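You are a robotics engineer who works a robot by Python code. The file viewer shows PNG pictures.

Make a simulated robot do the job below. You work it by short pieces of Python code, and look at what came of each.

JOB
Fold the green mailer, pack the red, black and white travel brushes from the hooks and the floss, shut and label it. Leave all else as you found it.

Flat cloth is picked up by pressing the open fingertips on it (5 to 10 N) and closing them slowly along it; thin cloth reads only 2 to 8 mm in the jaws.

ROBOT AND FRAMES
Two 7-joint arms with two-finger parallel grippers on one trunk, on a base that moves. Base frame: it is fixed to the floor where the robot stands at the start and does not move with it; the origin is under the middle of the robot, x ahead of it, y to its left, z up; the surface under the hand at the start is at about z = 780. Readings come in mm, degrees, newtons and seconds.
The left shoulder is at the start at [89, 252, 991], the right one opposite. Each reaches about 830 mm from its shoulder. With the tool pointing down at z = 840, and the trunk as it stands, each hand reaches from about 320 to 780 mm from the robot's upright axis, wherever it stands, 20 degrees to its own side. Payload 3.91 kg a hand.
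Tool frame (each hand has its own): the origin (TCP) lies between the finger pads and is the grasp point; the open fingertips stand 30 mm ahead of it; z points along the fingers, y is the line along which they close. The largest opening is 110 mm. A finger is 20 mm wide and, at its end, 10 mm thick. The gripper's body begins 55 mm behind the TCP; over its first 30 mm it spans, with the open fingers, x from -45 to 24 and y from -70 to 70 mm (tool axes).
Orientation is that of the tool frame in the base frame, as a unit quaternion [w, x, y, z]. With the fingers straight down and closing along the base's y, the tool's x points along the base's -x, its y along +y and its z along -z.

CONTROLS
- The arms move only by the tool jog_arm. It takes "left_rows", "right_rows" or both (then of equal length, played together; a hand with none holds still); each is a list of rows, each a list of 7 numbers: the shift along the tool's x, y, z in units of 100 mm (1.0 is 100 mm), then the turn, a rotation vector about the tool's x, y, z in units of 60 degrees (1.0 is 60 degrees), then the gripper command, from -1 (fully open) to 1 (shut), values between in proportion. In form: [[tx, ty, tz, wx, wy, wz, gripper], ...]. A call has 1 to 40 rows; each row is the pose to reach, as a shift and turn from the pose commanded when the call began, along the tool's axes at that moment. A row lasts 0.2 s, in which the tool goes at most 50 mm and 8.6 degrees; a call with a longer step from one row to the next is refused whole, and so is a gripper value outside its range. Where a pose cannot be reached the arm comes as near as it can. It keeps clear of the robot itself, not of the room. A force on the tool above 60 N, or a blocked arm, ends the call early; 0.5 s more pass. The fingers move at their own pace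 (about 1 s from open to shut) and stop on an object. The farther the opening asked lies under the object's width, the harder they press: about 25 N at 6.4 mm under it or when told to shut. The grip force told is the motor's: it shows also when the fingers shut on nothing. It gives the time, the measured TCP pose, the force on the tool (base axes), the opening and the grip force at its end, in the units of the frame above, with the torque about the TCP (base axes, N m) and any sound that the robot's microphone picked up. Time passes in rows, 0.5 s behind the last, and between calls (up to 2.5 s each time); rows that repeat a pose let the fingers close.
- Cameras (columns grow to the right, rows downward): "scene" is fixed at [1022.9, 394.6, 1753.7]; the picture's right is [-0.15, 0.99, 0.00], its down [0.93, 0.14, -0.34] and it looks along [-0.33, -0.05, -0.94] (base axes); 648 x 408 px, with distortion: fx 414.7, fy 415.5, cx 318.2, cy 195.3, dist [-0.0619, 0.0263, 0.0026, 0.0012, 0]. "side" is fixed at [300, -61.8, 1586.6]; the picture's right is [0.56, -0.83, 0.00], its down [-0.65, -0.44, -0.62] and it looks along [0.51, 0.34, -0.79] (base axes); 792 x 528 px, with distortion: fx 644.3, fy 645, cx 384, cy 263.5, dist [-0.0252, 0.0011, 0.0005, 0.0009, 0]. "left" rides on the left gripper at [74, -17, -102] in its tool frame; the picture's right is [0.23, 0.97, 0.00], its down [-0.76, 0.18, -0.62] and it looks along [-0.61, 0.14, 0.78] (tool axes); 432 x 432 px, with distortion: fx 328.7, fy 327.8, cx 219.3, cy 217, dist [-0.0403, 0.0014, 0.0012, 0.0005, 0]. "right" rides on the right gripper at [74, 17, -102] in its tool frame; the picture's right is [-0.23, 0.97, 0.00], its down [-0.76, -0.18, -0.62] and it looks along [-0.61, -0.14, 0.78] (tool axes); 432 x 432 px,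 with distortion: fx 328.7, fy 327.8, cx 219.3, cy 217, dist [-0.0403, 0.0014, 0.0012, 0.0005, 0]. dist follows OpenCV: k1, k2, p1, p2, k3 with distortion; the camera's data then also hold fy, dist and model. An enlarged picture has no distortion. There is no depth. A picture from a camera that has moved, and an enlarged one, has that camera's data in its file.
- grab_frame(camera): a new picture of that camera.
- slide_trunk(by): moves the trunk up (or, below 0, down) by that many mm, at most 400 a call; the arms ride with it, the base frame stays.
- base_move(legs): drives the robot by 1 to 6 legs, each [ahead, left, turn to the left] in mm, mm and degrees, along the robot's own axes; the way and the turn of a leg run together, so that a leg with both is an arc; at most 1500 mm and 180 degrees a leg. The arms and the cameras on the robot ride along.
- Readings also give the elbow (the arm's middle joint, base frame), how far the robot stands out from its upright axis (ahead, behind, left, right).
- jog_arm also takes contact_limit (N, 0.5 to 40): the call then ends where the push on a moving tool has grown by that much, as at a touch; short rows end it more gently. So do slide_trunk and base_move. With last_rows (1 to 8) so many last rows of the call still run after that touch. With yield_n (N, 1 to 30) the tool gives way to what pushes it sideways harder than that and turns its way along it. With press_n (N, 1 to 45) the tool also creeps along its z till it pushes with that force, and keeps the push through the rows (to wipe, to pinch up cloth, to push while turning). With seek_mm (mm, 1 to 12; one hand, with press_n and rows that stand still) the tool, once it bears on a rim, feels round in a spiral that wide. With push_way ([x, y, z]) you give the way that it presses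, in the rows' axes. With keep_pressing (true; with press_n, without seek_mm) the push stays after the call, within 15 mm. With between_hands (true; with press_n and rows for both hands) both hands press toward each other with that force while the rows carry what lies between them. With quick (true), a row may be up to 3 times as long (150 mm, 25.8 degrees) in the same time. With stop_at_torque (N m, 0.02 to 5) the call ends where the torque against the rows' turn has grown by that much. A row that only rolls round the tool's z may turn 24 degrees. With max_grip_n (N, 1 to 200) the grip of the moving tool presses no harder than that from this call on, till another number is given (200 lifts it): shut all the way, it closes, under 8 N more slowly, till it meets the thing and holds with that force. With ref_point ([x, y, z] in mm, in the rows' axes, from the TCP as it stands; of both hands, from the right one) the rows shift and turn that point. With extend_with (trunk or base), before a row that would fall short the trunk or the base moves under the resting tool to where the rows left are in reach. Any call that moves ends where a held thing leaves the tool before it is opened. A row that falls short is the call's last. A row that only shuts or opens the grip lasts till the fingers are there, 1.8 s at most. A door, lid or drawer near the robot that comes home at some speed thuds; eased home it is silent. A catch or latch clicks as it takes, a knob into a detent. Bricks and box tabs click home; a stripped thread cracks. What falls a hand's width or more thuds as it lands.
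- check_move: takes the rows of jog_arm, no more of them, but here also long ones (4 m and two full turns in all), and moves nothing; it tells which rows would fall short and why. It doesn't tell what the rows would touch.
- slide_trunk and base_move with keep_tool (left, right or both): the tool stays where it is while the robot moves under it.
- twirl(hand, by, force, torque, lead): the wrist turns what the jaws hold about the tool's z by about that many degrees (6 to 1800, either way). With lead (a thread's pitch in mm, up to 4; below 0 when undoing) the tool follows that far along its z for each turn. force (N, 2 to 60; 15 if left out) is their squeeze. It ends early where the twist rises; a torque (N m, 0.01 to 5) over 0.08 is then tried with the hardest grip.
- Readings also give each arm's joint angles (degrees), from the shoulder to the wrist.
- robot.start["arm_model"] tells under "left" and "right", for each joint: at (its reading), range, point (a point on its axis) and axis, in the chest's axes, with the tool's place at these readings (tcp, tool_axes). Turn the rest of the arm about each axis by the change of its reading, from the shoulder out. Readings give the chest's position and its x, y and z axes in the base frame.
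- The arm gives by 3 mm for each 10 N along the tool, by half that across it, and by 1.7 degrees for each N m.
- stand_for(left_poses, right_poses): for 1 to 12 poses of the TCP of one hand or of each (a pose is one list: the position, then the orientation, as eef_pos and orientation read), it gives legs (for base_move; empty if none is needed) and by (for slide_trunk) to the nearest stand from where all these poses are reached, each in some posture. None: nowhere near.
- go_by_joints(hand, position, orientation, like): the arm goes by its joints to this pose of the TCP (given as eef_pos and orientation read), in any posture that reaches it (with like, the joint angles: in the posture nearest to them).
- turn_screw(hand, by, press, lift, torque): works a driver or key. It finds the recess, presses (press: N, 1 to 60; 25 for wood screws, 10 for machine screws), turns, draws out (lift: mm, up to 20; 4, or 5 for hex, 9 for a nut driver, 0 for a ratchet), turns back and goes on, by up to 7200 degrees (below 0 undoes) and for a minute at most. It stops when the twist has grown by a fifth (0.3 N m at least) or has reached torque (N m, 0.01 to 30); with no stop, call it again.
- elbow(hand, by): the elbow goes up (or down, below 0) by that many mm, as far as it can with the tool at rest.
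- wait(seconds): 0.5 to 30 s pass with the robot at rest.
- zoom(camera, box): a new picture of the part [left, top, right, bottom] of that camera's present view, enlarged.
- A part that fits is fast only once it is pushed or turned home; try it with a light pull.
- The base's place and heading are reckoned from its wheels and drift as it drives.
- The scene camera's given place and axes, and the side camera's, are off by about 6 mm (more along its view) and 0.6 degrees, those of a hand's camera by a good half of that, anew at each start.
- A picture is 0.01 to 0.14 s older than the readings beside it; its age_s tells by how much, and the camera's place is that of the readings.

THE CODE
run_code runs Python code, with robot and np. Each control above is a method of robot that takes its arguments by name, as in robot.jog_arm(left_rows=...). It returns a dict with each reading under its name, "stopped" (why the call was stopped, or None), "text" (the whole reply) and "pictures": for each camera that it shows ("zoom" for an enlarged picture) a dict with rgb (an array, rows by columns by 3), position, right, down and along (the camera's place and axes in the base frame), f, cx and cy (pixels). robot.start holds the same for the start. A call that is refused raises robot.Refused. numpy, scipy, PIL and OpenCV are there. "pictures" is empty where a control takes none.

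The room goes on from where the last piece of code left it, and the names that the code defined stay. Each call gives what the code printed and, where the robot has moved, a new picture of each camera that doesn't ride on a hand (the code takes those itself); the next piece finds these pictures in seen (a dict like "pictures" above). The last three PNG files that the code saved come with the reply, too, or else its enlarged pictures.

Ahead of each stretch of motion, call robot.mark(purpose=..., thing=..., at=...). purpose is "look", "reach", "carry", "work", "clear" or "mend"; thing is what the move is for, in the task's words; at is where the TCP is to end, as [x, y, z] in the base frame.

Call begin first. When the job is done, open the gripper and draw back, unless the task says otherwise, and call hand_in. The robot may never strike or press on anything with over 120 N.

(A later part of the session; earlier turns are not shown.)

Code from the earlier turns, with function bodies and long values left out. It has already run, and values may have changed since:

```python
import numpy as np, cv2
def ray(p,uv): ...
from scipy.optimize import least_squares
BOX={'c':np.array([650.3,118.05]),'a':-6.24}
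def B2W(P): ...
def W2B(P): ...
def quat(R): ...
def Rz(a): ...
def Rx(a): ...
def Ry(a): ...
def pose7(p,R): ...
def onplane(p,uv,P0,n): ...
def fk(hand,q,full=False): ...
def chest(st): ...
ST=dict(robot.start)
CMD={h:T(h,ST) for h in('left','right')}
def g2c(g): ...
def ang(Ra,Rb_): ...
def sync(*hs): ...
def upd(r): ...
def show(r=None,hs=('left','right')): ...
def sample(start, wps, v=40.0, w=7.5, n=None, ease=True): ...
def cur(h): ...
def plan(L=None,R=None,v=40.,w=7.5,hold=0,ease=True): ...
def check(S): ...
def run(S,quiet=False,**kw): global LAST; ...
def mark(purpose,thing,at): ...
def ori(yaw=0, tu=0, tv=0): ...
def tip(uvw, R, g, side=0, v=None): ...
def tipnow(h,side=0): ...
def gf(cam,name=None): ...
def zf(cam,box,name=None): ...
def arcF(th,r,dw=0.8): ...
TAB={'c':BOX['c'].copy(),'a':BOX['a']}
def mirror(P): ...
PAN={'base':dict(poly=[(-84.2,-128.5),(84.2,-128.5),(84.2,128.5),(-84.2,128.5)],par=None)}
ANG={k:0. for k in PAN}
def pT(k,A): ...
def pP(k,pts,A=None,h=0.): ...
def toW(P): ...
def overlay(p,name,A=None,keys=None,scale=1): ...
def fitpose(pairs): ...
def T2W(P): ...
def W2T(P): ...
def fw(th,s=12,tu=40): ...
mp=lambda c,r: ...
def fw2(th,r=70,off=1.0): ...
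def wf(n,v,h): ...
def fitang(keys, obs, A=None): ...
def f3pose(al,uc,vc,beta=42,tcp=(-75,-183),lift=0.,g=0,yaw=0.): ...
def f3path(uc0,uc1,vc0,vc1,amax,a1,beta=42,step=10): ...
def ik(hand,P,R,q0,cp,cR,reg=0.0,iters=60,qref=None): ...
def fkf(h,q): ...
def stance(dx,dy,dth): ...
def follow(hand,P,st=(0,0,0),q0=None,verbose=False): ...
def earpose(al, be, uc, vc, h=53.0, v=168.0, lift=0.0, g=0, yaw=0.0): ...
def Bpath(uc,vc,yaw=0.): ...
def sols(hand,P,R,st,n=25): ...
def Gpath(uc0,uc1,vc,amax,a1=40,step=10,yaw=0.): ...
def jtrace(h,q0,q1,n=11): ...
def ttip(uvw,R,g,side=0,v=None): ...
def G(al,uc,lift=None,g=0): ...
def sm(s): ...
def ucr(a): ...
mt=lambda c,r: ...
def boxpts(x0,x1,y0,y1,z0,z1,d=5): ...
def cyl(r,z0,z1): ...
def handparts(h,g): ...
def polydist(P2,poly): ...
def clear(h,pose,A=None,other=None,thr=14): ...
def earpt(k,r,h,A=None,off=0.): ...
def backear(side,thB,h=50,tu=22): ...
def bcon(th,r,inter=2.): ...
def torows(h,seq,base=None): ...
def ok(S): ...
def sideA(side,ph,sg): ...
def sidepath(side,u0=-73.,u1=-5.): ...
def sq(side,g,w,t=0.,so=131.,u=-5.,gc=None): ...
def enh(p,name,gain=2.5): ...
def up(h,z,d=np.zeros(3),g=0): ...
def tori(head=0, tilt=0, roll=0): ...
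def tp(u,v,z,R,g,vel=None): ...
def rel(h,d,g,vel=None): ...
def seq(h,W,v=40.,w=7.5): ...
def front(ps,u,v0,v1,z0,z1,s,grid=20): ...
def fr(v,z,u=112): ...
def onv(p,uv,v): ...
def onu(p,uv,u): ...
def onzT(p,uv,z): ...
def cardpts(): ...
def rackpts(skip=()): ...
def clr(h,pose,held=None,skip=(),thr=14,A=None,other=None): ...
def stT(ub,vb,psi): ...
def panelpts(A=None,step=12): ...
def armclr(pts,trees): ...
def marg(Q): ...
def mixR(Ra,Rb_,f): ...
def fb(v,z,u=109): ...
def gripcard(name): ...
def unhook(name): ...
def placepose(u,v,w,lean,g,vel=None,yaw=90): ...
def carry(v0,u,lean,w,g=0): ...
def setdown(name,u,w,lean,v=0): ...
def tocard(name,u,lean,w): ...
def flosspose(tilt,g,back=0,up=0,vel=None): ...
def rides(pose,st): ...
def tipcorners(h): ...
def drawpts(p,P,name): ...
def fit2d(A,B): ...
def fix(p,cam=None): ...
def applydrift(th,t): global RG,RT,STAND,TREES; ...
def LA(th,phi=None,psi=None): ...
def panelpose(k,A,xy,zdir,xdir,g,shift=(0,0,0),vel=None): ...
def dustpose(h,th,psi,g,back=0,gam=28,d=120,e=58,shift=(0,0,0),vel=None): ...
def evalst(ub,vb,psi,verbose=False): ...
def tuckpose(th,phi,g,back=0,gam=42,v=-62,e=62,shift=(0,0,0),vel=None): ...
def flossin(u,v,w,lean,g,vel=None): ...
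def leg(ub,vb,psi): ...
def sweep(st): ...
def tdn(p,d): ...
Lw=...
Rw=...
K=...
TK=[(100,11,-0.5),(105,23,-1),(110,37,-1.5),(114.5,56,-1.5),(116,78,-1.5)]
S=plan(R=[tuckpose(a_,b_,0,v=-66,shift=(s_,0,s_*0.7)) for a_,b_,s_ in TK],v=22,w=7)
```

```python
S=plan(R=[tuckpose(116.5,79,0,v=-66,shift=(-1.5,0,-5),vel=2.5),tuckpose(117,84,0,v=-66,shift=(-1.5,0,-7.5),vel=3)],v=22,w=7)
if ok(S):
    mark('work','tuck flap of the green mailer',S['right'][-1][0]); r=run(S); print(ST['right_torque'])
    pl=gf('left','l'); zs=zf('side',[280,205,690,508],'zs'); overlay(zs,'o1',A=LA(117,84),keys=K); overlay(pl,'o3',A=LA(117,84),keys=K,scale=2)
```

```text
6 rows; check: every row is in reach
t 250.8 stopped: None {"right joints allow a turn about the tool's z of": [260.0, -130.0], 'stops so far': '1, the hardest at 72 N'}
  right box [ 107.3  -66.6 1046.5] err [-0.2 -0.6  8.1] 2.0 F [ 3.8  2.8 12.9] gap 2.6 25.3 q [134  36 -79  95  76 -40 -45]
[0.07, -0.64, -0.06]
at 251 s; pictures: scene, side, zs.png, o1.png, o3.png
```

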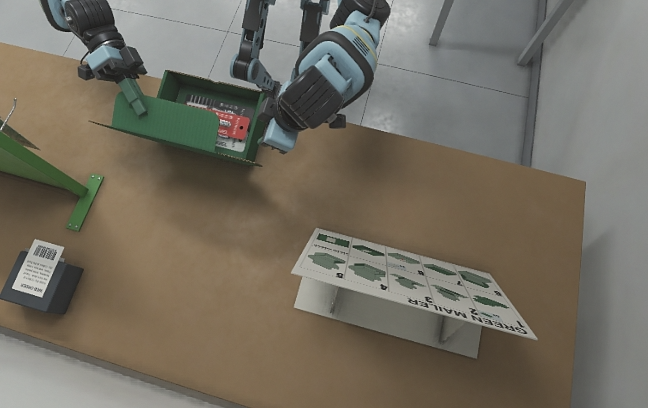

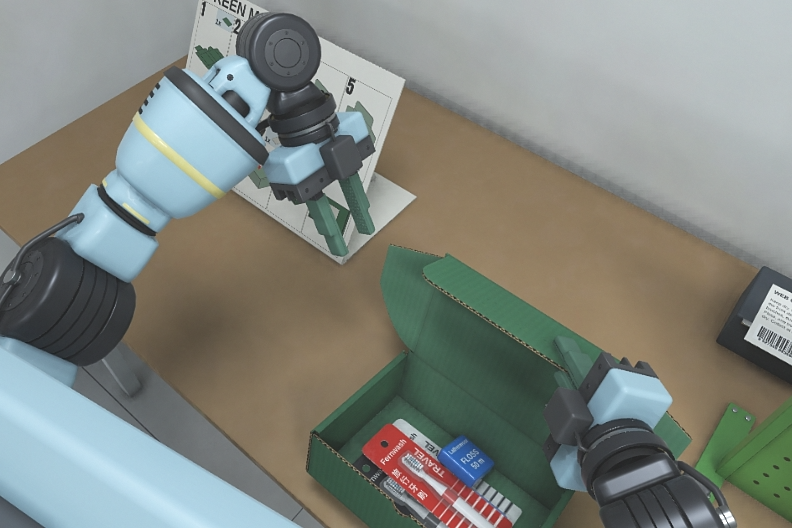

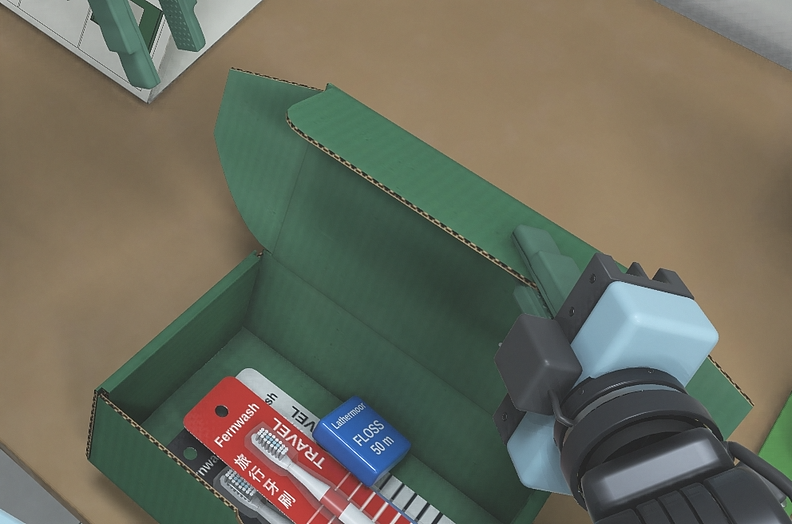

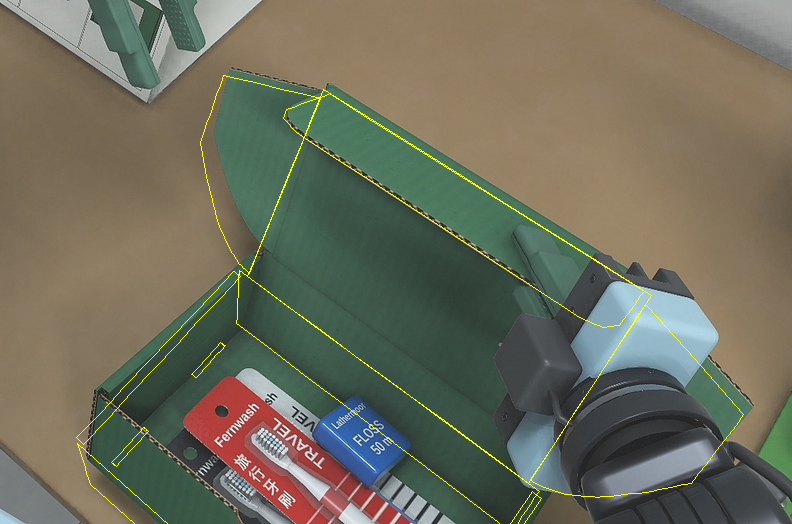

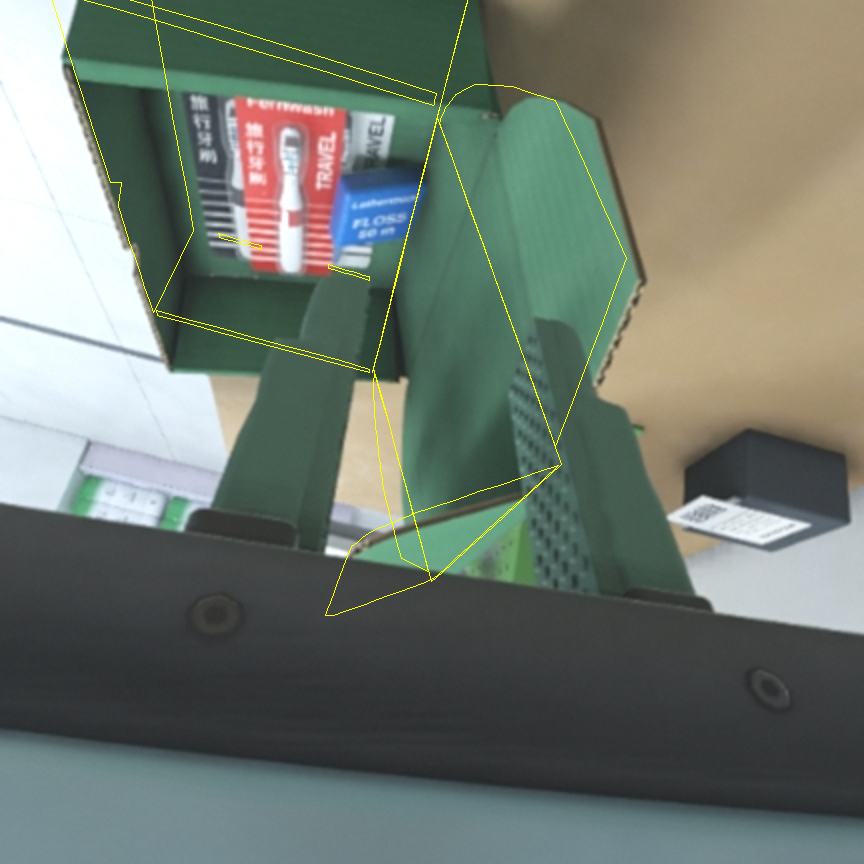

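```python
zc=zf('scene',[80,55,290,185],'zc')
def fitbox(obs,keys,A0,pitch=True):
    A=dict(A0)
    def X_(x,k,uv):
        A.update(zip(keys,x[4:])); P=pP(k,[uv],A)[0]; o=np.array([84.2,0,0]); P=Rz(x[2])@(Ry(x[3] if pitch else 0)@(P-o)+o)+[x[0],x[1],0]; return toW(P[None])[0]
    def f(x):
        r=[]
        for p,px,k,uv in obs:
            t,v=ray(p,px); d=X_(x,k,uv)-t; r+=list(d-v[0]*(d@v[0]))
        return np.array(r+[0.01*x[3]])
    s=least_squares(f,[0,0,0,0]+[A[k] for k in keys]); res=np.linalg.norm(s.fun[:-1].reshape(-1,3),axis=1)
    print('du,dv,yaw,pitch',np.round(s.x[:4],1),dict(zip(keys,np.round(s.x[4:],1))),'res',np.round(res,1)); return s.x,A
print(PAN['F']['poly'],PAN['B']['poly'],PAN['oL']['poly'],PAN['sL']['poly'])
obs=[(zs,(96,391),'F',(-167.2,126)),(zs,(262,253),'lid',(169,118)),(zs,(232,69),'dL',(300,191.5)),(zs,(752,405),'dR',(300,-191.5)),(zs,(329,86),'lid',(333,117.5)),(zs,(289,118),'tuck',(404,107)),
     (pl,(33,32),'F',(-167.2,126)),(pl,(85,185),'F',(-167.2,-126)),(pl,(322,141),'dL',(300,191.5)),(pl,(299,60),'dL',(241,191.5))]
x,A_=fitbox(obs,['lid','tuck','dL','dR'],LA(110,76))
P=[(B2W([20,190,985]),ori(-90,tv=-22),40),tip((-35,131,135),ori(-90,tv=-20),44),tip((-35,131,86),ori(-90,tv=-20),44)]
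S=plan(L=P,v=35); print([c for c in [clr('left',s,A=LA(116,80),other=cur('right'),thr=20) for s in S['left']] if c]); ok(S)
```

```text
[(-84.2, -125.5), (-84.2, 125.5), (-167.2, 125.5), (-167.2, 10), (-157, 0), (-167.2, -10), (-167.2, -125.5)] [(84.2, -125.5), (84.2, 125.5), (167.2, 125.5), (167.2, -125.5)] [(-85.5, 128.5), (85.5, 128.5), (85.5, 212), (-85.5, 212)] [(-82, 212), (82, 212), (82, 218.5), (-82, 218.5)]
du,dv,yaw,pitch [-0.4 -1.1  0.1 14.9] {'lid': np.float64(-4.0), 'tuck': np.float64(80.4), 'dL': np.float64(-0.7), 'dR': np.float64(1.5)} res [2.3 5.3 1.4 0.2 2.  2.2 0.6 1.5 1.8 1.4]
[['f+-eFL:13', 'f+-eBL:19', 'f+-oL:2', 'f+-sL:2', 'f+-iL:4', 'f--F:18', 'f--eFL:6', 'f--oL:2', 'f--sL:2', 'f--iL:4']]
8 rows; check: every row is in reach
at 251 s; pictures: scene, side, zc.png
```

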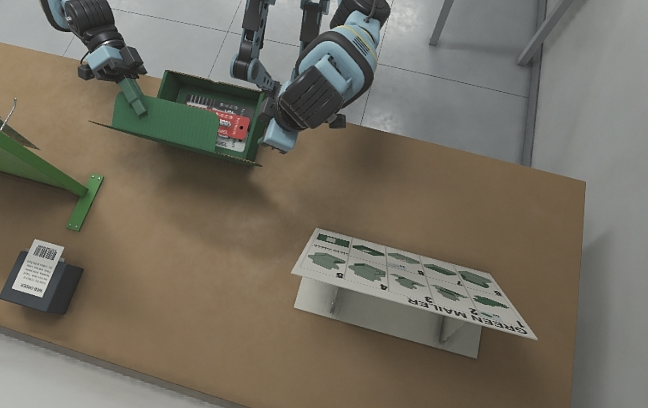

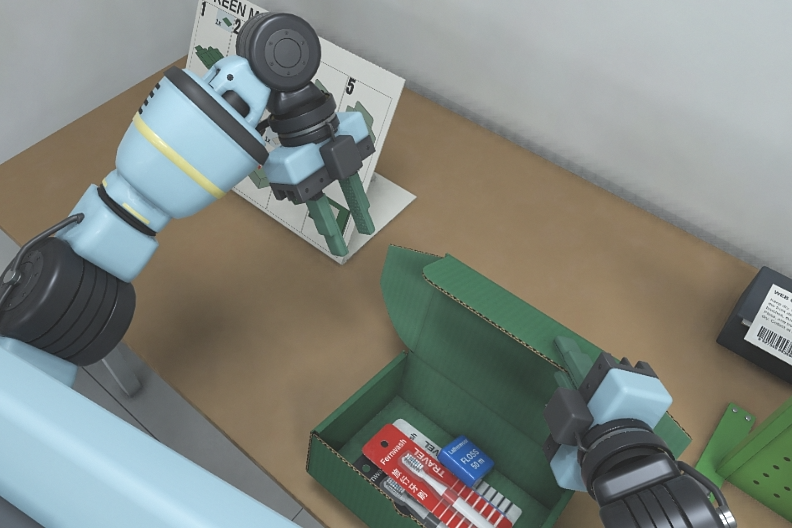

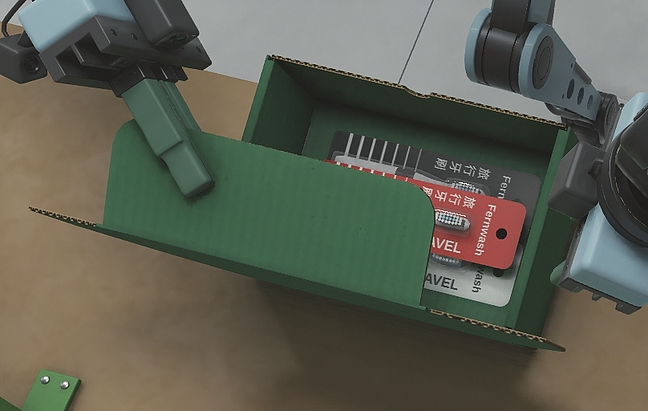

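```python
Ra=ori(-90,tv=-8)
S=plan(L=[(B2W([35,185,1000]),ori(-90,tv=-18),38),tip((-18,127,135),Ra,40),tip((-19,127,112),Ra,40,v=14),tip((-22,127,84),Ra,40,v=7)],v=35)
print([c for c in [clr('left',s,A=LA(116,80),other=cur('right'),thr=20) for s in S['left']] if c])
if ok(S):
    mark('mend','green mailer',S['left'][-1][0]); r=run(S); show(r,('right',)); print(ST['right_torque'])
    pl=gf('left','l'); zs=zf('side',[280,205,690,508],'zs'); overlay(zs,'o1',A=LA(117,84),keys=K); zc=zf('scene',[80,55,290,185],'zc')
```

```text
[['f+-oL:17', 'f+-sL:17', 'f+-iL:18', 'f--oL:17', 'f--sL:17', 'f--iL:18'], ['f+-oL:10', 'f+-sL:10', 'f+-iL:11', 'f--eFL:15', 'f--oL:10', 'f--sL:10', 'f--iL:11'], ['f+-eBL:17', 'f+-oL:4', 'f+-sL:4', 'f+-iL:5', 'f--eFL:9', 'f--oL:4', 'f--sL:4', 'f--iL:5'], ['f+-eFL:17', 'f+-eBL:14', 'f+-oL:1', 'f+-sL:1', 'f+-iL:2', 'f--eFL:5', 'f--oL:1', 'f--sL:1', 'f--iL:2'], ['f+-eFL:15', 'f+-eBL:12', 'f+-oL:0', 'f+-sL:-1', 'f+-iL:1', 'f--eFL:3', 'f--oL:0', 'f--sL:-1', 'f--iL:1']]
13 rows; check: every row is in reach
t 253.7 stopped: None {"left joints allow a turn about the tool's z of": [140.0, -200.0], 'stops so far': '1, the hardest at 72 N'}
  left box [-23.2 132.3 896.9] err [-1.2  1.1  2.8] 0.4 F [-3.4  1.8  4.1] gap 39.9 1.8 q [129  36 -78  98  98 -96 -27]
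t 253.7 stopped: None {"left joints allow a turn about the tool's z of": [140.0, -200.0], 'stops so far': '1, the hardest at 72 N'}
  right box [ 105.4  -66.5 1045.5] err [-2.  -0.5  7.1] 1.5 F [1.3 0.6 9.5] gap 2.5 24.7 q [134  36 -79  95  76 -40 -45]
[-0.01, -0.37, -0.22]
at 254 s; pictures: scene, side, zs.png, o1.png, zc.png
```

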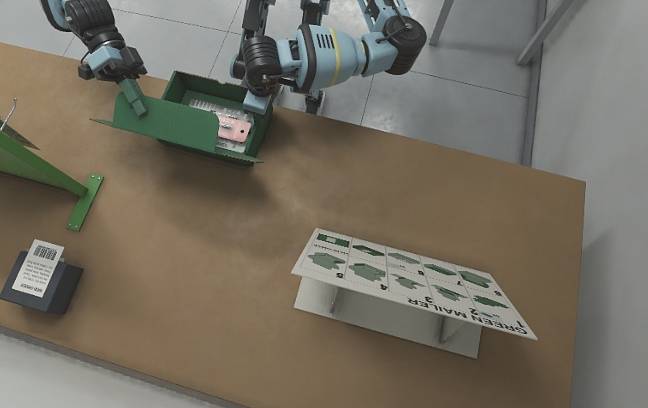

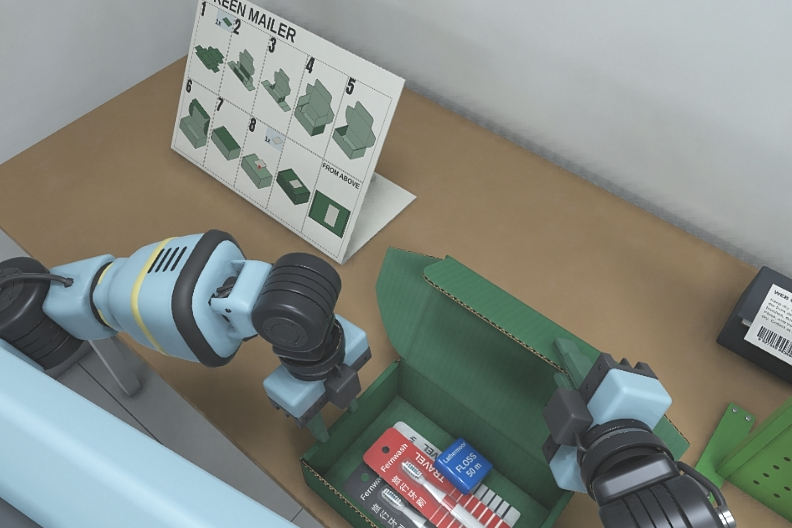

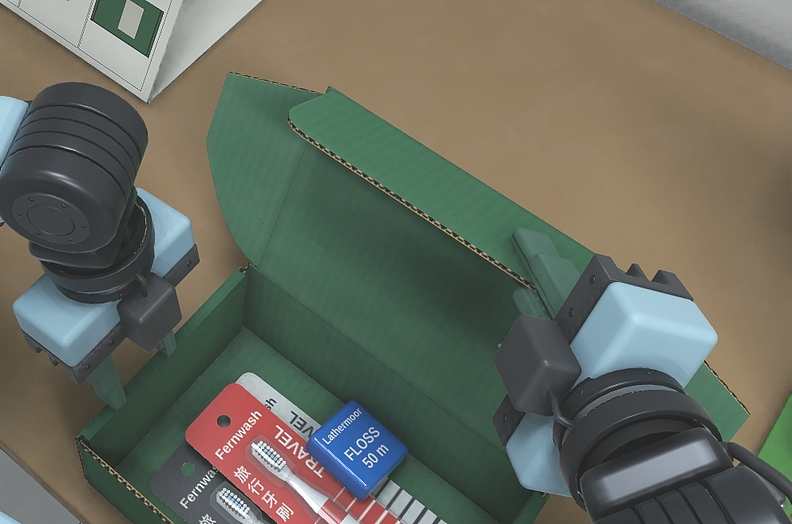

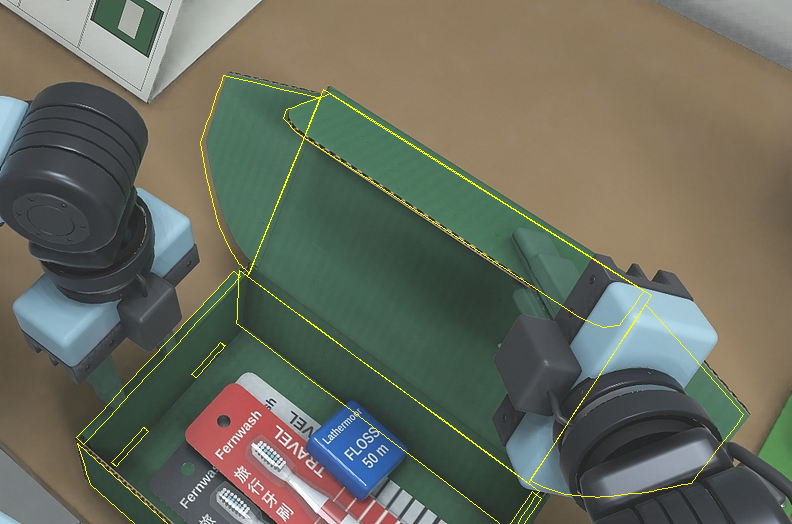

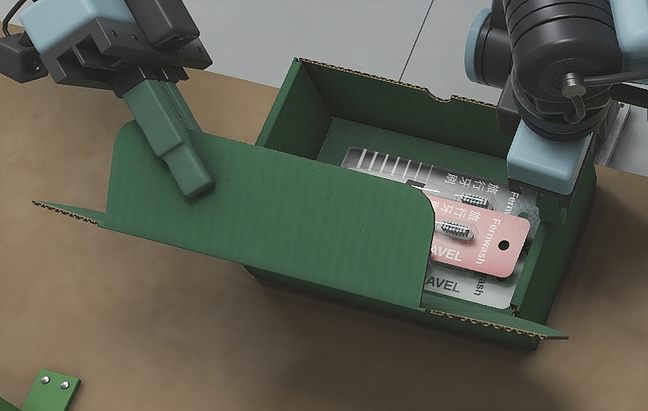

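```python
S=plan(R=[tuckpose(117,92,0,v=-66,shift=(-0.5,0,-4.5)),tuckpose(116.5,103,0,v=-66,shift=(0,0,-3)),tuckpose(116,114,0,v=-66,shift=(0,0,-2))],v=14,w=6)
if ok(S):
    mark('work','tuck flap of the green mailer',S['right'][-1][0]); r=run(S); show(r,('left',)); print(ST['right_torque'])
    zs=zf('side',[280,205,690,508],'zs'); overlay(zs,'o1',A=LA(116,114),keys=K); zc=zf('scene',[80,55,290,185],'zc'); overlay(zc,'o2',A=LA(116,114),keys=K)
```

```text
6 rows; check: every row is in reach
t 255.6 stopped: None {"right joints allow a turn about the tool's z of": [250.0, -230.0], 'stops so far': '1, the hardest at 72 N'}
  right box [  95.3  -67.5 1016.3] err [-1.1 -1.5  2.7] 0.6 F [-1.1  0.5  4.6] gap 2.5 24.9 q [115  39 -72 107  24 -28 -30]
t 255.6 stopped: None {"right joints allow a turn about the tool's z of": [250.0, -230.0], 'stops so far': '1, the hardest at 72 N'}
  left box [-22.  132.  895.7] err [0.  0.8 1.6] 0.2 F [-0.3  0.2  1.7] gap 39.3 0.0 q [129  36 -79  98  98 -95 -27]
[-0.04, -0.11, -0.25]
at 256 s; pictures: scene, side, o1.png, zc.png, o2.png
```

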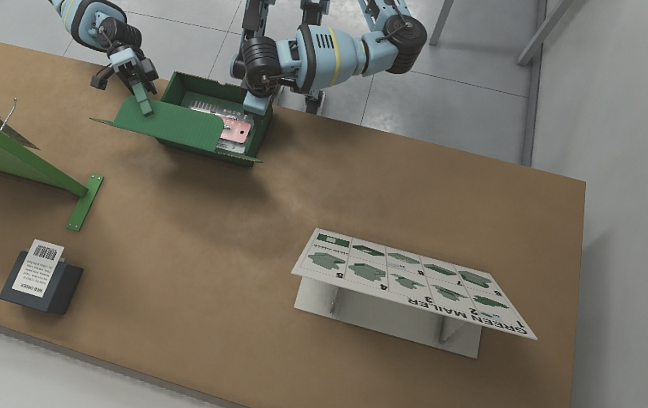

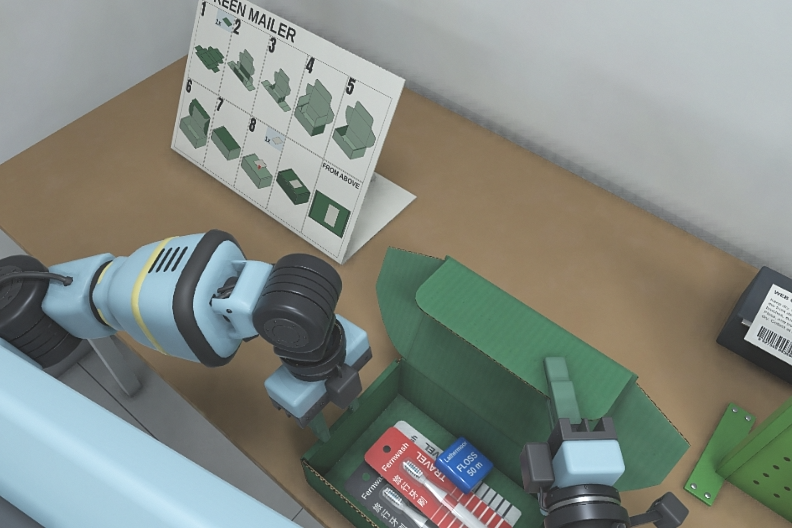

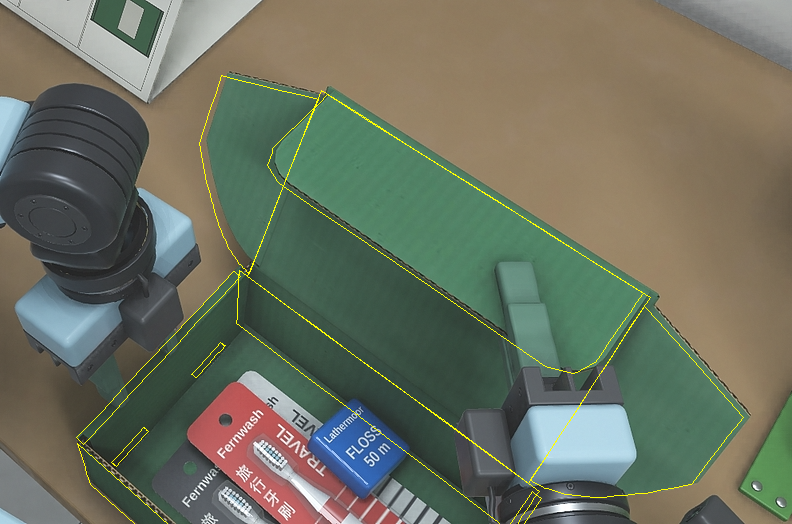

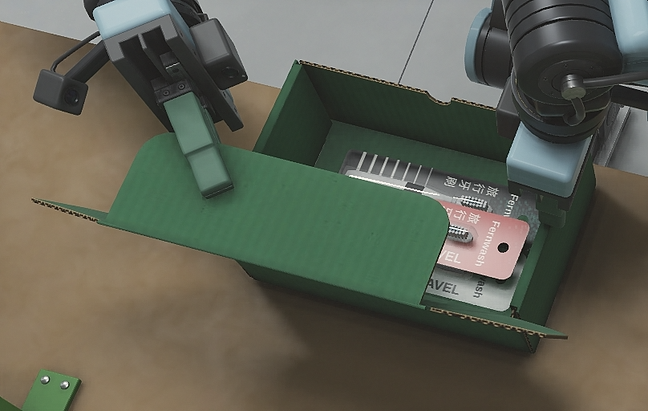

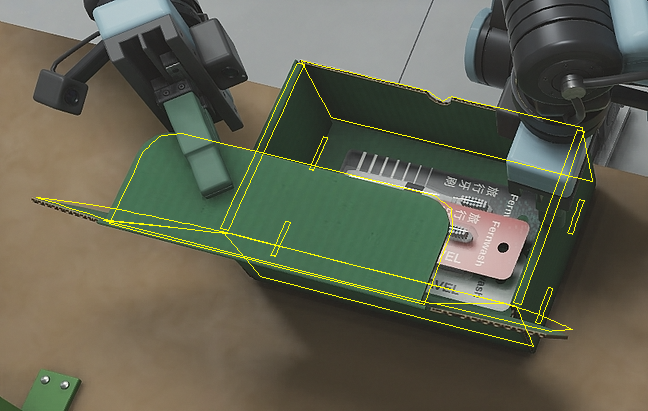

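```python
S=plan(R=[tuckpose(112,97,0,v=-66,shift=(0,0,-1)),tuckpose(106,76,0,v=-66),tuckpose(98,54,0,v=-66)],v=22,w=7.5)
if ok(S):
    mark('work','tuck flap of the green mailer',S['right'][-1][0]); r=run(S); print(ST['right_torque'])
sync('left')
Rw=[tuckpose(97,50,22,v=-70,vel=6),tuckpose(96,47,30,v=-115),tuckpose(96,46,32,v=-165,e=66),tdn(dustpose('right',95,0,34,100),[-22,8,0]),dustpose('right',95,0,34,80)]
Lw=[tip((-21,128,92),Ra,40,v=4),tip((-15,140,130),Ra,40),(B2W([25,190,1020]),ori(-90,tv=-18),38),tdn(dustpose('left',95,0,36,98),[-22,0,0]),dustpose('left',95,0,34,80)]
S=plan(L=Lw,R=Rw,v=35)
for sl,sr in zip(S['left'],S['right']): print(np.round(W2B(sl[0])),np.round(W2B(sr[0])),clr('left',sl,A=LA(96,46),other=sr,thr=12),clr('right',sr,A=LA(96,46),thr=12,skip=('white','black','red')))
if not r['stopped'] and ok(S):
    mark('reach','dust flaps of the green mailer',S['right'][-1][0]); r=run(S)
    pr=gf('right','r'); pl=gf('left','l')
    zs=zf('side',[280,205,690,508],'zs'); A_=LA(96,45); overlay(zs,'o1',A=A_,keys=K); overlay(pr,'o2',A=A_,keys=K,scale=2); overlay(pl,'o3',A=A_,keys=K,scale=2)
```

```text
7 rows; check: every row is in reach
t 257.3 stopped: None {"right joints allow a turn about the tool's z of": [210.0, -130.0], 'stops so far': '1, the hardest at 72 N'}
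  right box [  64.6  -66.6 1071.8] err [ 0.5 -0.6  0.2] 0.3 F [ 0.9 -1.2  2.2] gap 2.5 25.1 q [139  36 -77  97  89 -51 -42]
[0.16, -0.19, -0.05]
[-22. 132. 896.] [  64.  -68. 1074.] ['f+-oL:1', 'f+-sL:1', 'f+-iL:2', 'f--eFL:5', 'f--oL:1', 'f--sL:1', 'f--iL:2'] ['f+-tuck:6', 'f--tuck:4']
[-21. 132. 899.] [  63.  -79. 1075.] ['f+-oL:3', 'f+-sL:3', 'f+-iL:4', 'f--eFL:8', 'f--oL:3', 'f--sL:3', 'f--iL:4'] ['f+-tuck:11', 'f--tuck:9']
[-21. 132. 904.] [  62. -111. 1076.] ['f+-oL:8', 'f+-sL:8', 'f+-iL:9', 'f--oL:8', 'f--sL:8', 'f--iL:9'] []
[-17. 140. 928.] [  61. -145. 1078.] [] []
[-12. 150. 952.] [  61. -168. 1080.] [] []
[ -2. 162. 975.] [  63. -181. 1080.] [] []
[ 10. 176. 997.] [  65. -192. 1079.] [] []
[  23.  188. 1017.] [  68. -200. 1078.] [] []
[  38.  200. 1037.] [  71. -207. 1077.] [] []
[  55.  212. 1056.] [  74. -211. 1076.] [] []
[  72.  219. 1068.] [  78. -213. 1074.] [] []
[  87.  221. 1068.] [  83. -214. 1071.] [] []
[ 102.  213. 1054.] [ 102. -213. 1054.] [] []
13 rows; check: every row is in reach
t 260.8 stopped: None {"left joints allow a turn about the tool's z of": [100.0, -240.0], "right joints allow a turn about the tool's z of": [240.0, -110.0], 'stops so far': '1, the hardest at 72 N'}
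  left box [ 102.4  212.9 1053.6] err [ 0.2 -0.2 -0.7] 0.4 F [-0.2  0.3 -0.5] gap 34.3 0.0 q [ 142   19  -68   30  105 -112  -66]
  right box [ 101.4 -214.3 1053.7] err [-0.8 -1.3 -0.6] 0.1 F [-0.6 -0.5 -0.2] gap 34.3 0.0 q [ 144   21  -81   36  117 -107  -62]
at 261 s; pictures: scene, side, o1.png, o2.png, o3.png
```

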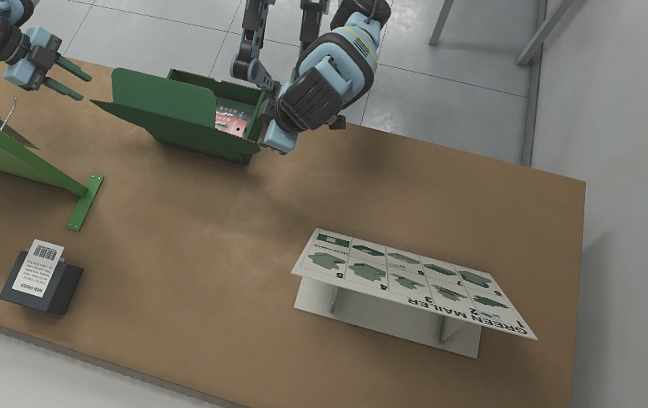

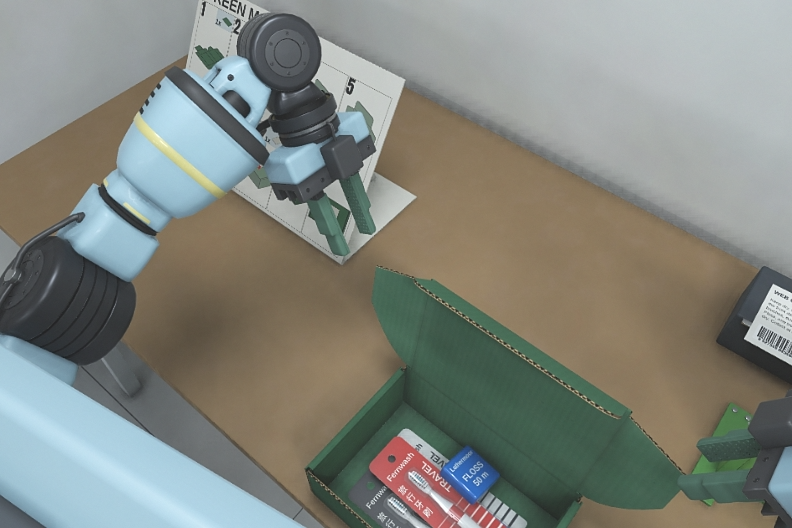

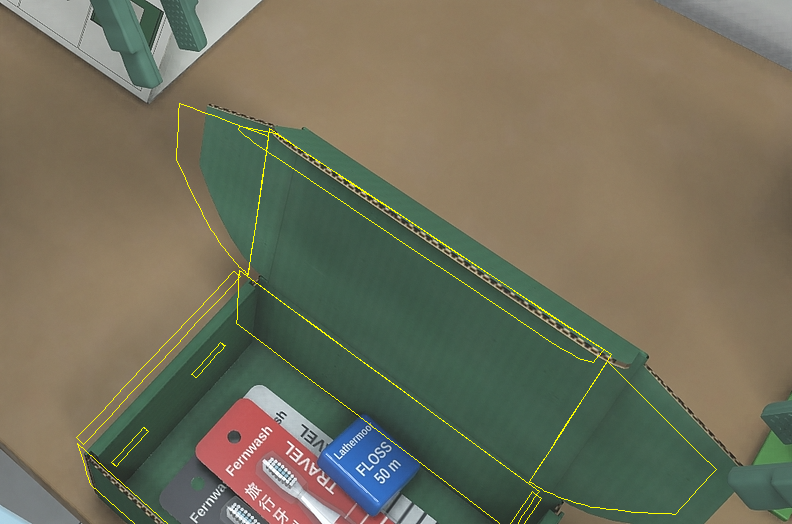

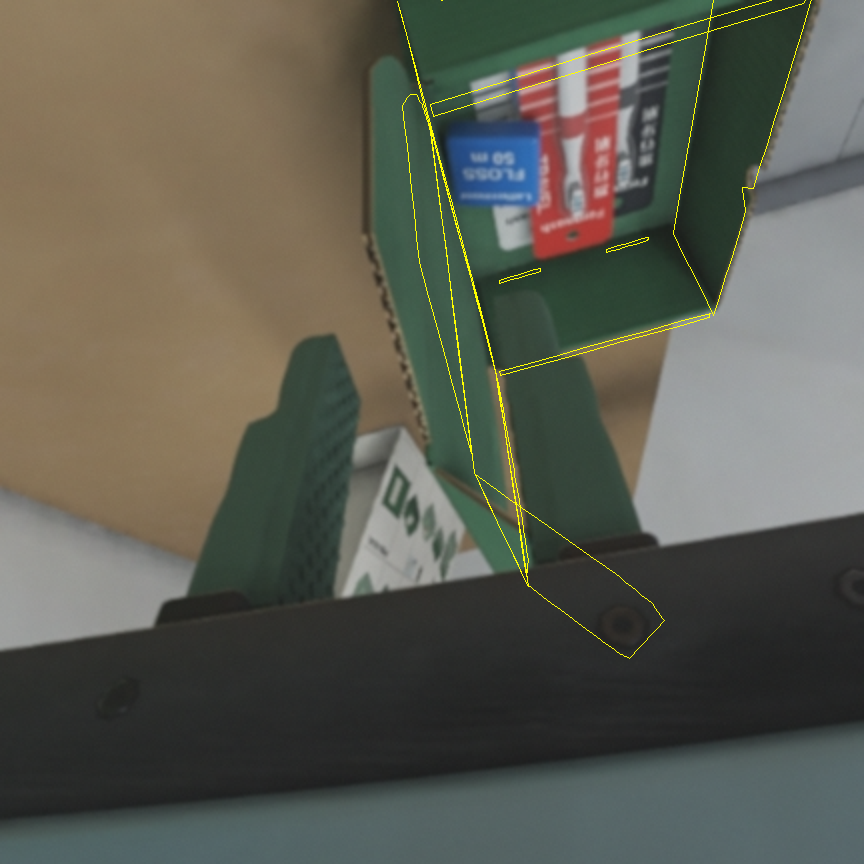

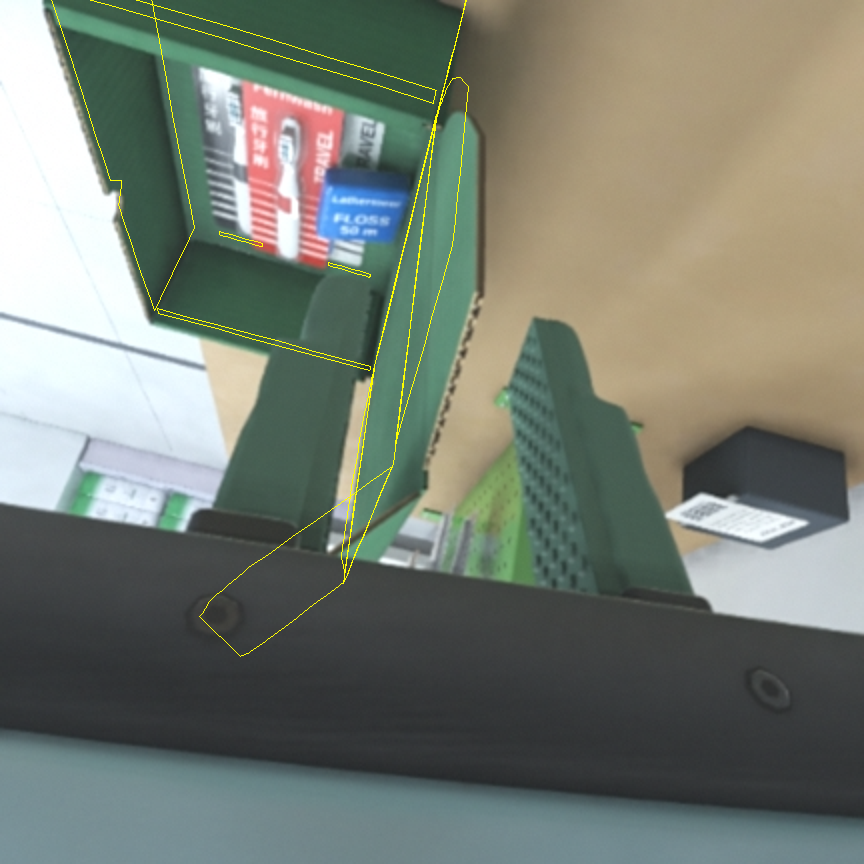

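```python
zc=zf('scene',[80,55,290,185],'zc')
obs=[(zs,(88,455),'F',(-167.2,125.5)),(zs,(262,279),'lid',(168,117.5)),(zs,(209,105),'dL',(300,191.5)),(zs,(303,128),'lid',(333,117.5)),(zs,(647,356),'lid',(333,-117.5)),(zs,(553,507),'lid',(168,-117.5)),
     (pl,(23,3),'F',(-167.2,125.5)),(pl,(75,161),'F',(-167.2,-125.5)),(pl,(240.5,148),'dL',(300,191.5)),(pl,(241,66),'dL',(241,191.5)),(pl,(213,243),'lid',(333,117.5)),
     (pr,(183.5,117),'dR',(300,-191.5)),(pr,(185,35),'dR',(241,-191.5)),(pr,(215,232),'lid',(333,-117.5)),(pr,(356,156),'F',(-167.2,125.5))]
x,A_=fitbox(obs,['lid','dL','dR'],LA(100,50),pitch=False)
BOX['c']=B2W([x[0],x[1],0])[:2]; BOX['a']+=x[2]; ANG.update(A_)
for ph in (50,): ANG['tuck']=ph
overlay(zs,'o1',keys=K); overlay(zc,'o2',keys=K); overlay(pr,'o3',keys=K,scale=2); print(180-ANG['B']-ANG['lid'],W2T(np.r_[BOX['c'],0]),BOX['a']-TAB['a'])
```

```text
du,dv,yaw,pitch [ -0.8 -12.9  -1.    0. ] {'lid': np.float64(-9.6), 'dL': np.float64(0.6), 'dR': np.float64(-1.4)} res [1.5 5.2 0.5 0.4 1.4 5.6 3.2 3.8 2.3 0.4 1.7 1.1 1.  1.4 4.1]
100.56304389918931 [ -99.4 -105.8    0. ] -1.0936741779374977
at 261 s; pictures: o1.png, o2.png, o3.png
```

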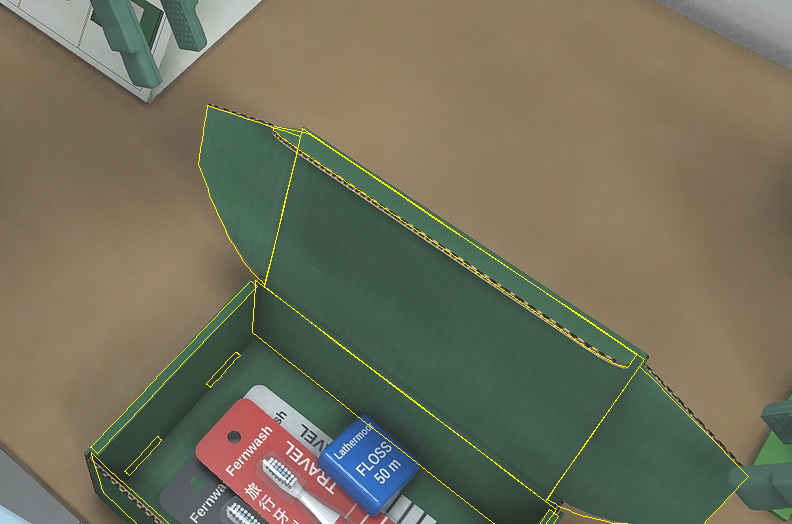

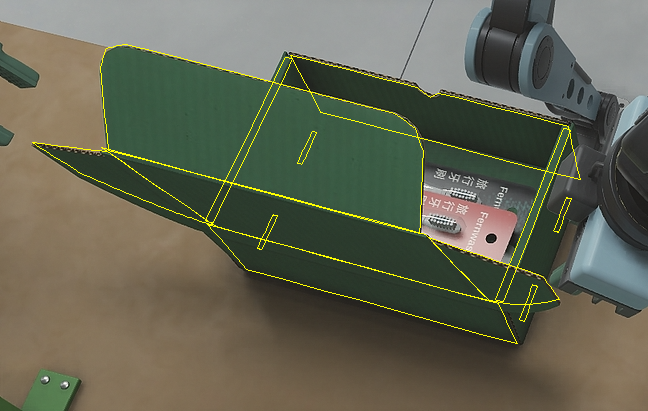

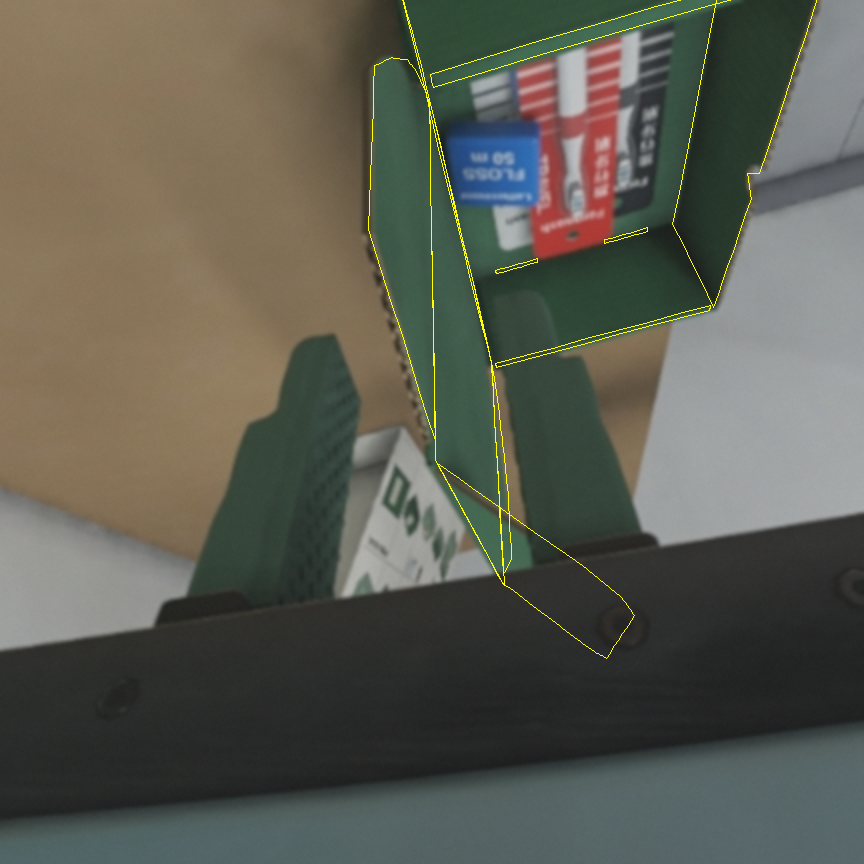

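```python
GK=dict(gam=33,d=116,e=59)
def dp(h,th,psi,g,back=0,s=0,dz=0,vel=None): return dustpose(h,th,psi,g,back,shift=(s,0,dz),vel=vel,**GK)
DU=[(97,14,0),(93,32,0),(89,52,3),(84,72,9),(78,91,18)]; DV=[(68,92,38),(56,92,62),(44,91,85)]
for h in('left','right'):
    P=[dp(h,100.6,0,30,62),dp(h,100.6,0,14)]+[dp(h,a_,b_,0,s=s_) for a_,b_,s_ in DU+DV]+[dp(h,44,90,24,55,s=85)]
    e,Q,PT=follow(h,sample(cur(h),P,40,10)); print(h,e.round().max(),marg(Q).round(),Q[-1].round())
    print([clr(h,p_,thr=25,skip=('white','black','red')) for p_ in P[:2]])
    print([(a_,b_,[c for c in clr(h,dustpose(h,a_,b_,3,**GK),A=LA(a_,50,b_),skip=('white','black','red'),thr=20) if not c[3:5] in('dL','dR')]) for a_,b_,s_ in DU+DV])
S=plan(L=[dp('left',100.6,0,30,55),dp('left',100.6,0,18,0,vel=20)],R=[dp('right',100.6,0,30,55),dp('right',100.6,0,18,0,vel=20)],v=22); ok(S)
for sl,sr in zip(S['left'],S['right']): print(np.round(W2B(sl[0])),np.round(W2B(sr[0])),clr('left',sl,thr=12),clr('right',sr,thr=25,skip=('white','black','red')))
```

```text
left 14.0 [25. 34. 45.  9. 38.  2. 72.] [ 127.   37. -101.  133.    5.  -93.   99.]
[['f+-dL:18', 'f--dL:16'], ['f+-dL:6', 'f--dL:5']]
[(97, 14, []), (93, 32, []), (89, 52, []), (84, 72, ['body-tuck:16']), (78, 91, ['body-tuck:8']), (68, 92, ['body-tuck:8']), (56, 92, ['body-tuck:8']), (44, 91, ['body-tuck:8'])]
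right 0.0 [28. 40. 43. 11. 44.  5. 69.] [ 129.   34. -103.  133.    7.  -99.  102.]
[['f+-dR:18', 'f--dR:15'], ['f+-dR:7', 'f--dR:4']]
[(97, 14, []), (93, 32, []), (89, 52, []), (84, 72, ['body-tuck:16']), (78, 91, ['body-tuck:8']), (68, 92, ['body-tuck:8']), (56, 92, ['body-tuck:8']), (44, 91, ['body-tuck:8'])]
6 rows; check: left hand would fall short: row 2, 3 (row 2: joint 6 at its end (1 is at the shoulder); short by 14.0 mm and 3.0 degrees; another posture of the arm reaches the last pose; with extend_with the robot looks for a place from which the rows are in reach)
[ 107.  220. 1043.] [ 112. -204. 1041.] [] ['f--dR:18']
[ 114.  211. 1031.] [ 115. -206. 1027.] [] ['f+-dR:17', 'f--dR:13']
[ 116.  201. 1016.] [ 115. -205. 1012.] ['f--dL:10'] ['f+-dR:12', 'f--dR:13']
[ 115.  192. 1002.] [ 114. -198.  998.] ['f--dL:6'] ['f+-dR:9', 'f--dR:12', 'body-rack:25']
[112. 183. 989.] [ 111. -188.  987.] ['f--dL:5'] ['f+-dR:8', 'f--dR:10']
[107. 176. 978.] [ 107. -176.  978.] ['f+-dL:8', 'f--dL:7'] ['f+-dR:9', 'f--dR:6']
at 261 s; pictures: scene, side
```

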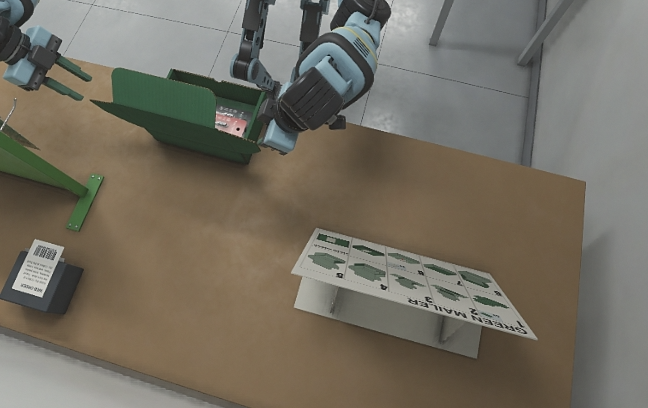

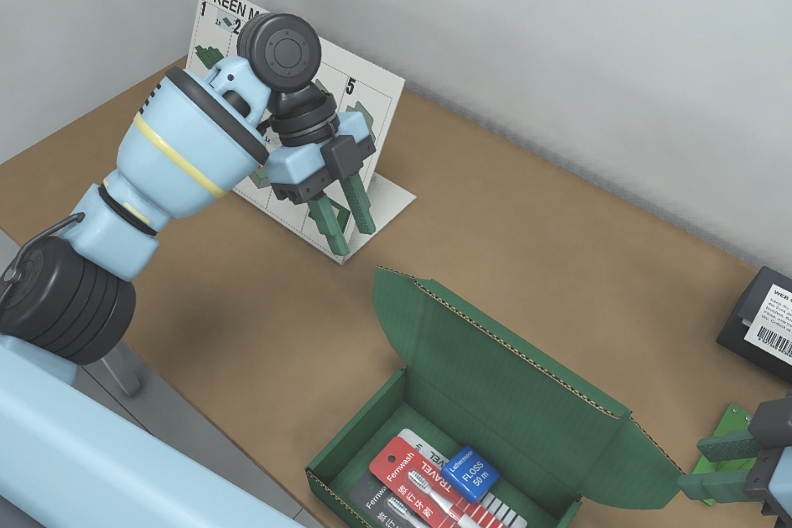

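```python
def appr(h): return [(dp(h,99.5,0,32,52)[0],dp(h,95,0,0)[1],32),(dp(h,100,0,32,22)[0],dp(h,97.5,0,0)[1],26,20),dp(h,100,0,16,0,vel=16)]
S=plan(L=appr('left'),R=appr('right'),v=22)
print([(clr('left',sl,thr=8),clr('right',sr,thr=8,skip=('white','black','red'))) for sl,sr in zip(S['left'],S['right'])])
if ok(S):
    mark('reach','dust flaps of the green mailer',S['right'][-1][0]); r=run(S)
    cl,cr=cur('left'),cur('right'); r=run({'left':[(cl[0],cl[1],0)],'right':[(cr[0],cr[1],0)]},max_grip_n=14)
    pr=gf('right','r'); pl=gf('left','l'); zs=zf('side',[280,205,720,528],'zs'); overlay(zs,'o1',A=LA(100,50,0),keys=K); overlay(pr,'o2',A=LA(100,50,0),keys=K,scale=2); overlay(pl,'o3',A=LA(100,50,0),keys=K,scale=2)
```

```text
[([], []), ([], []), ([], []), ([], []), ([], ['f--dR:6']), (['f+-dL:6', 'f--dL:7'], ['f--dR:4'])]
6 rows; check: every row is in reach
t 262.4 stopped: None {"left joints allow a turn about the tool's z of": [110.0, -240.0], "right joints allow a turn about the tool's z of": [240.0, -120.0], 'stops so far': '1, the hardest at 72 N'}
  left box [106.6 177.5 977.2] err [ 0.8  1.  -1.4] 0.5 F [-0.4 -0.3  0.3] gap 16.0 0.1 q [ 132   19  -68   36  110 -105  -61]
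  right box [ 106.9 -175.9  976.7] err [ 1.1  0.6 -1.9] 0.2 F [ 0.   0.6 -0.2] gap 16.0 0.0 q [136  25 -80  46 121 -98 -57]
t 264.1 stopped: None {"left joints allow a turn about the tool's z of": [110.0, -240.0], "right joints allow a turn about the tool's z of": [240.0, -120.0], 'stops so far': '1, the hardest at 72 N'}
  left box [106.3 177.6 977.6] err [ 0.5  1.1 -1. ] 0.3 F [-0.2 -1.5 -0.3] gap 2.6 15.3 q [ 132   19  -68   36  110 -106  -61]
  right box [ 105.4 -177.9  978.6] err [-0.4 -1.4 -0. ] 0.3 F [-0.3  1.7 -0.1] gap 2.6 15.4 q [136  25 -80  47 121 -98 -56]
at 264 s; pictures: scene, side, o1.png, o2.png, o3.png
```

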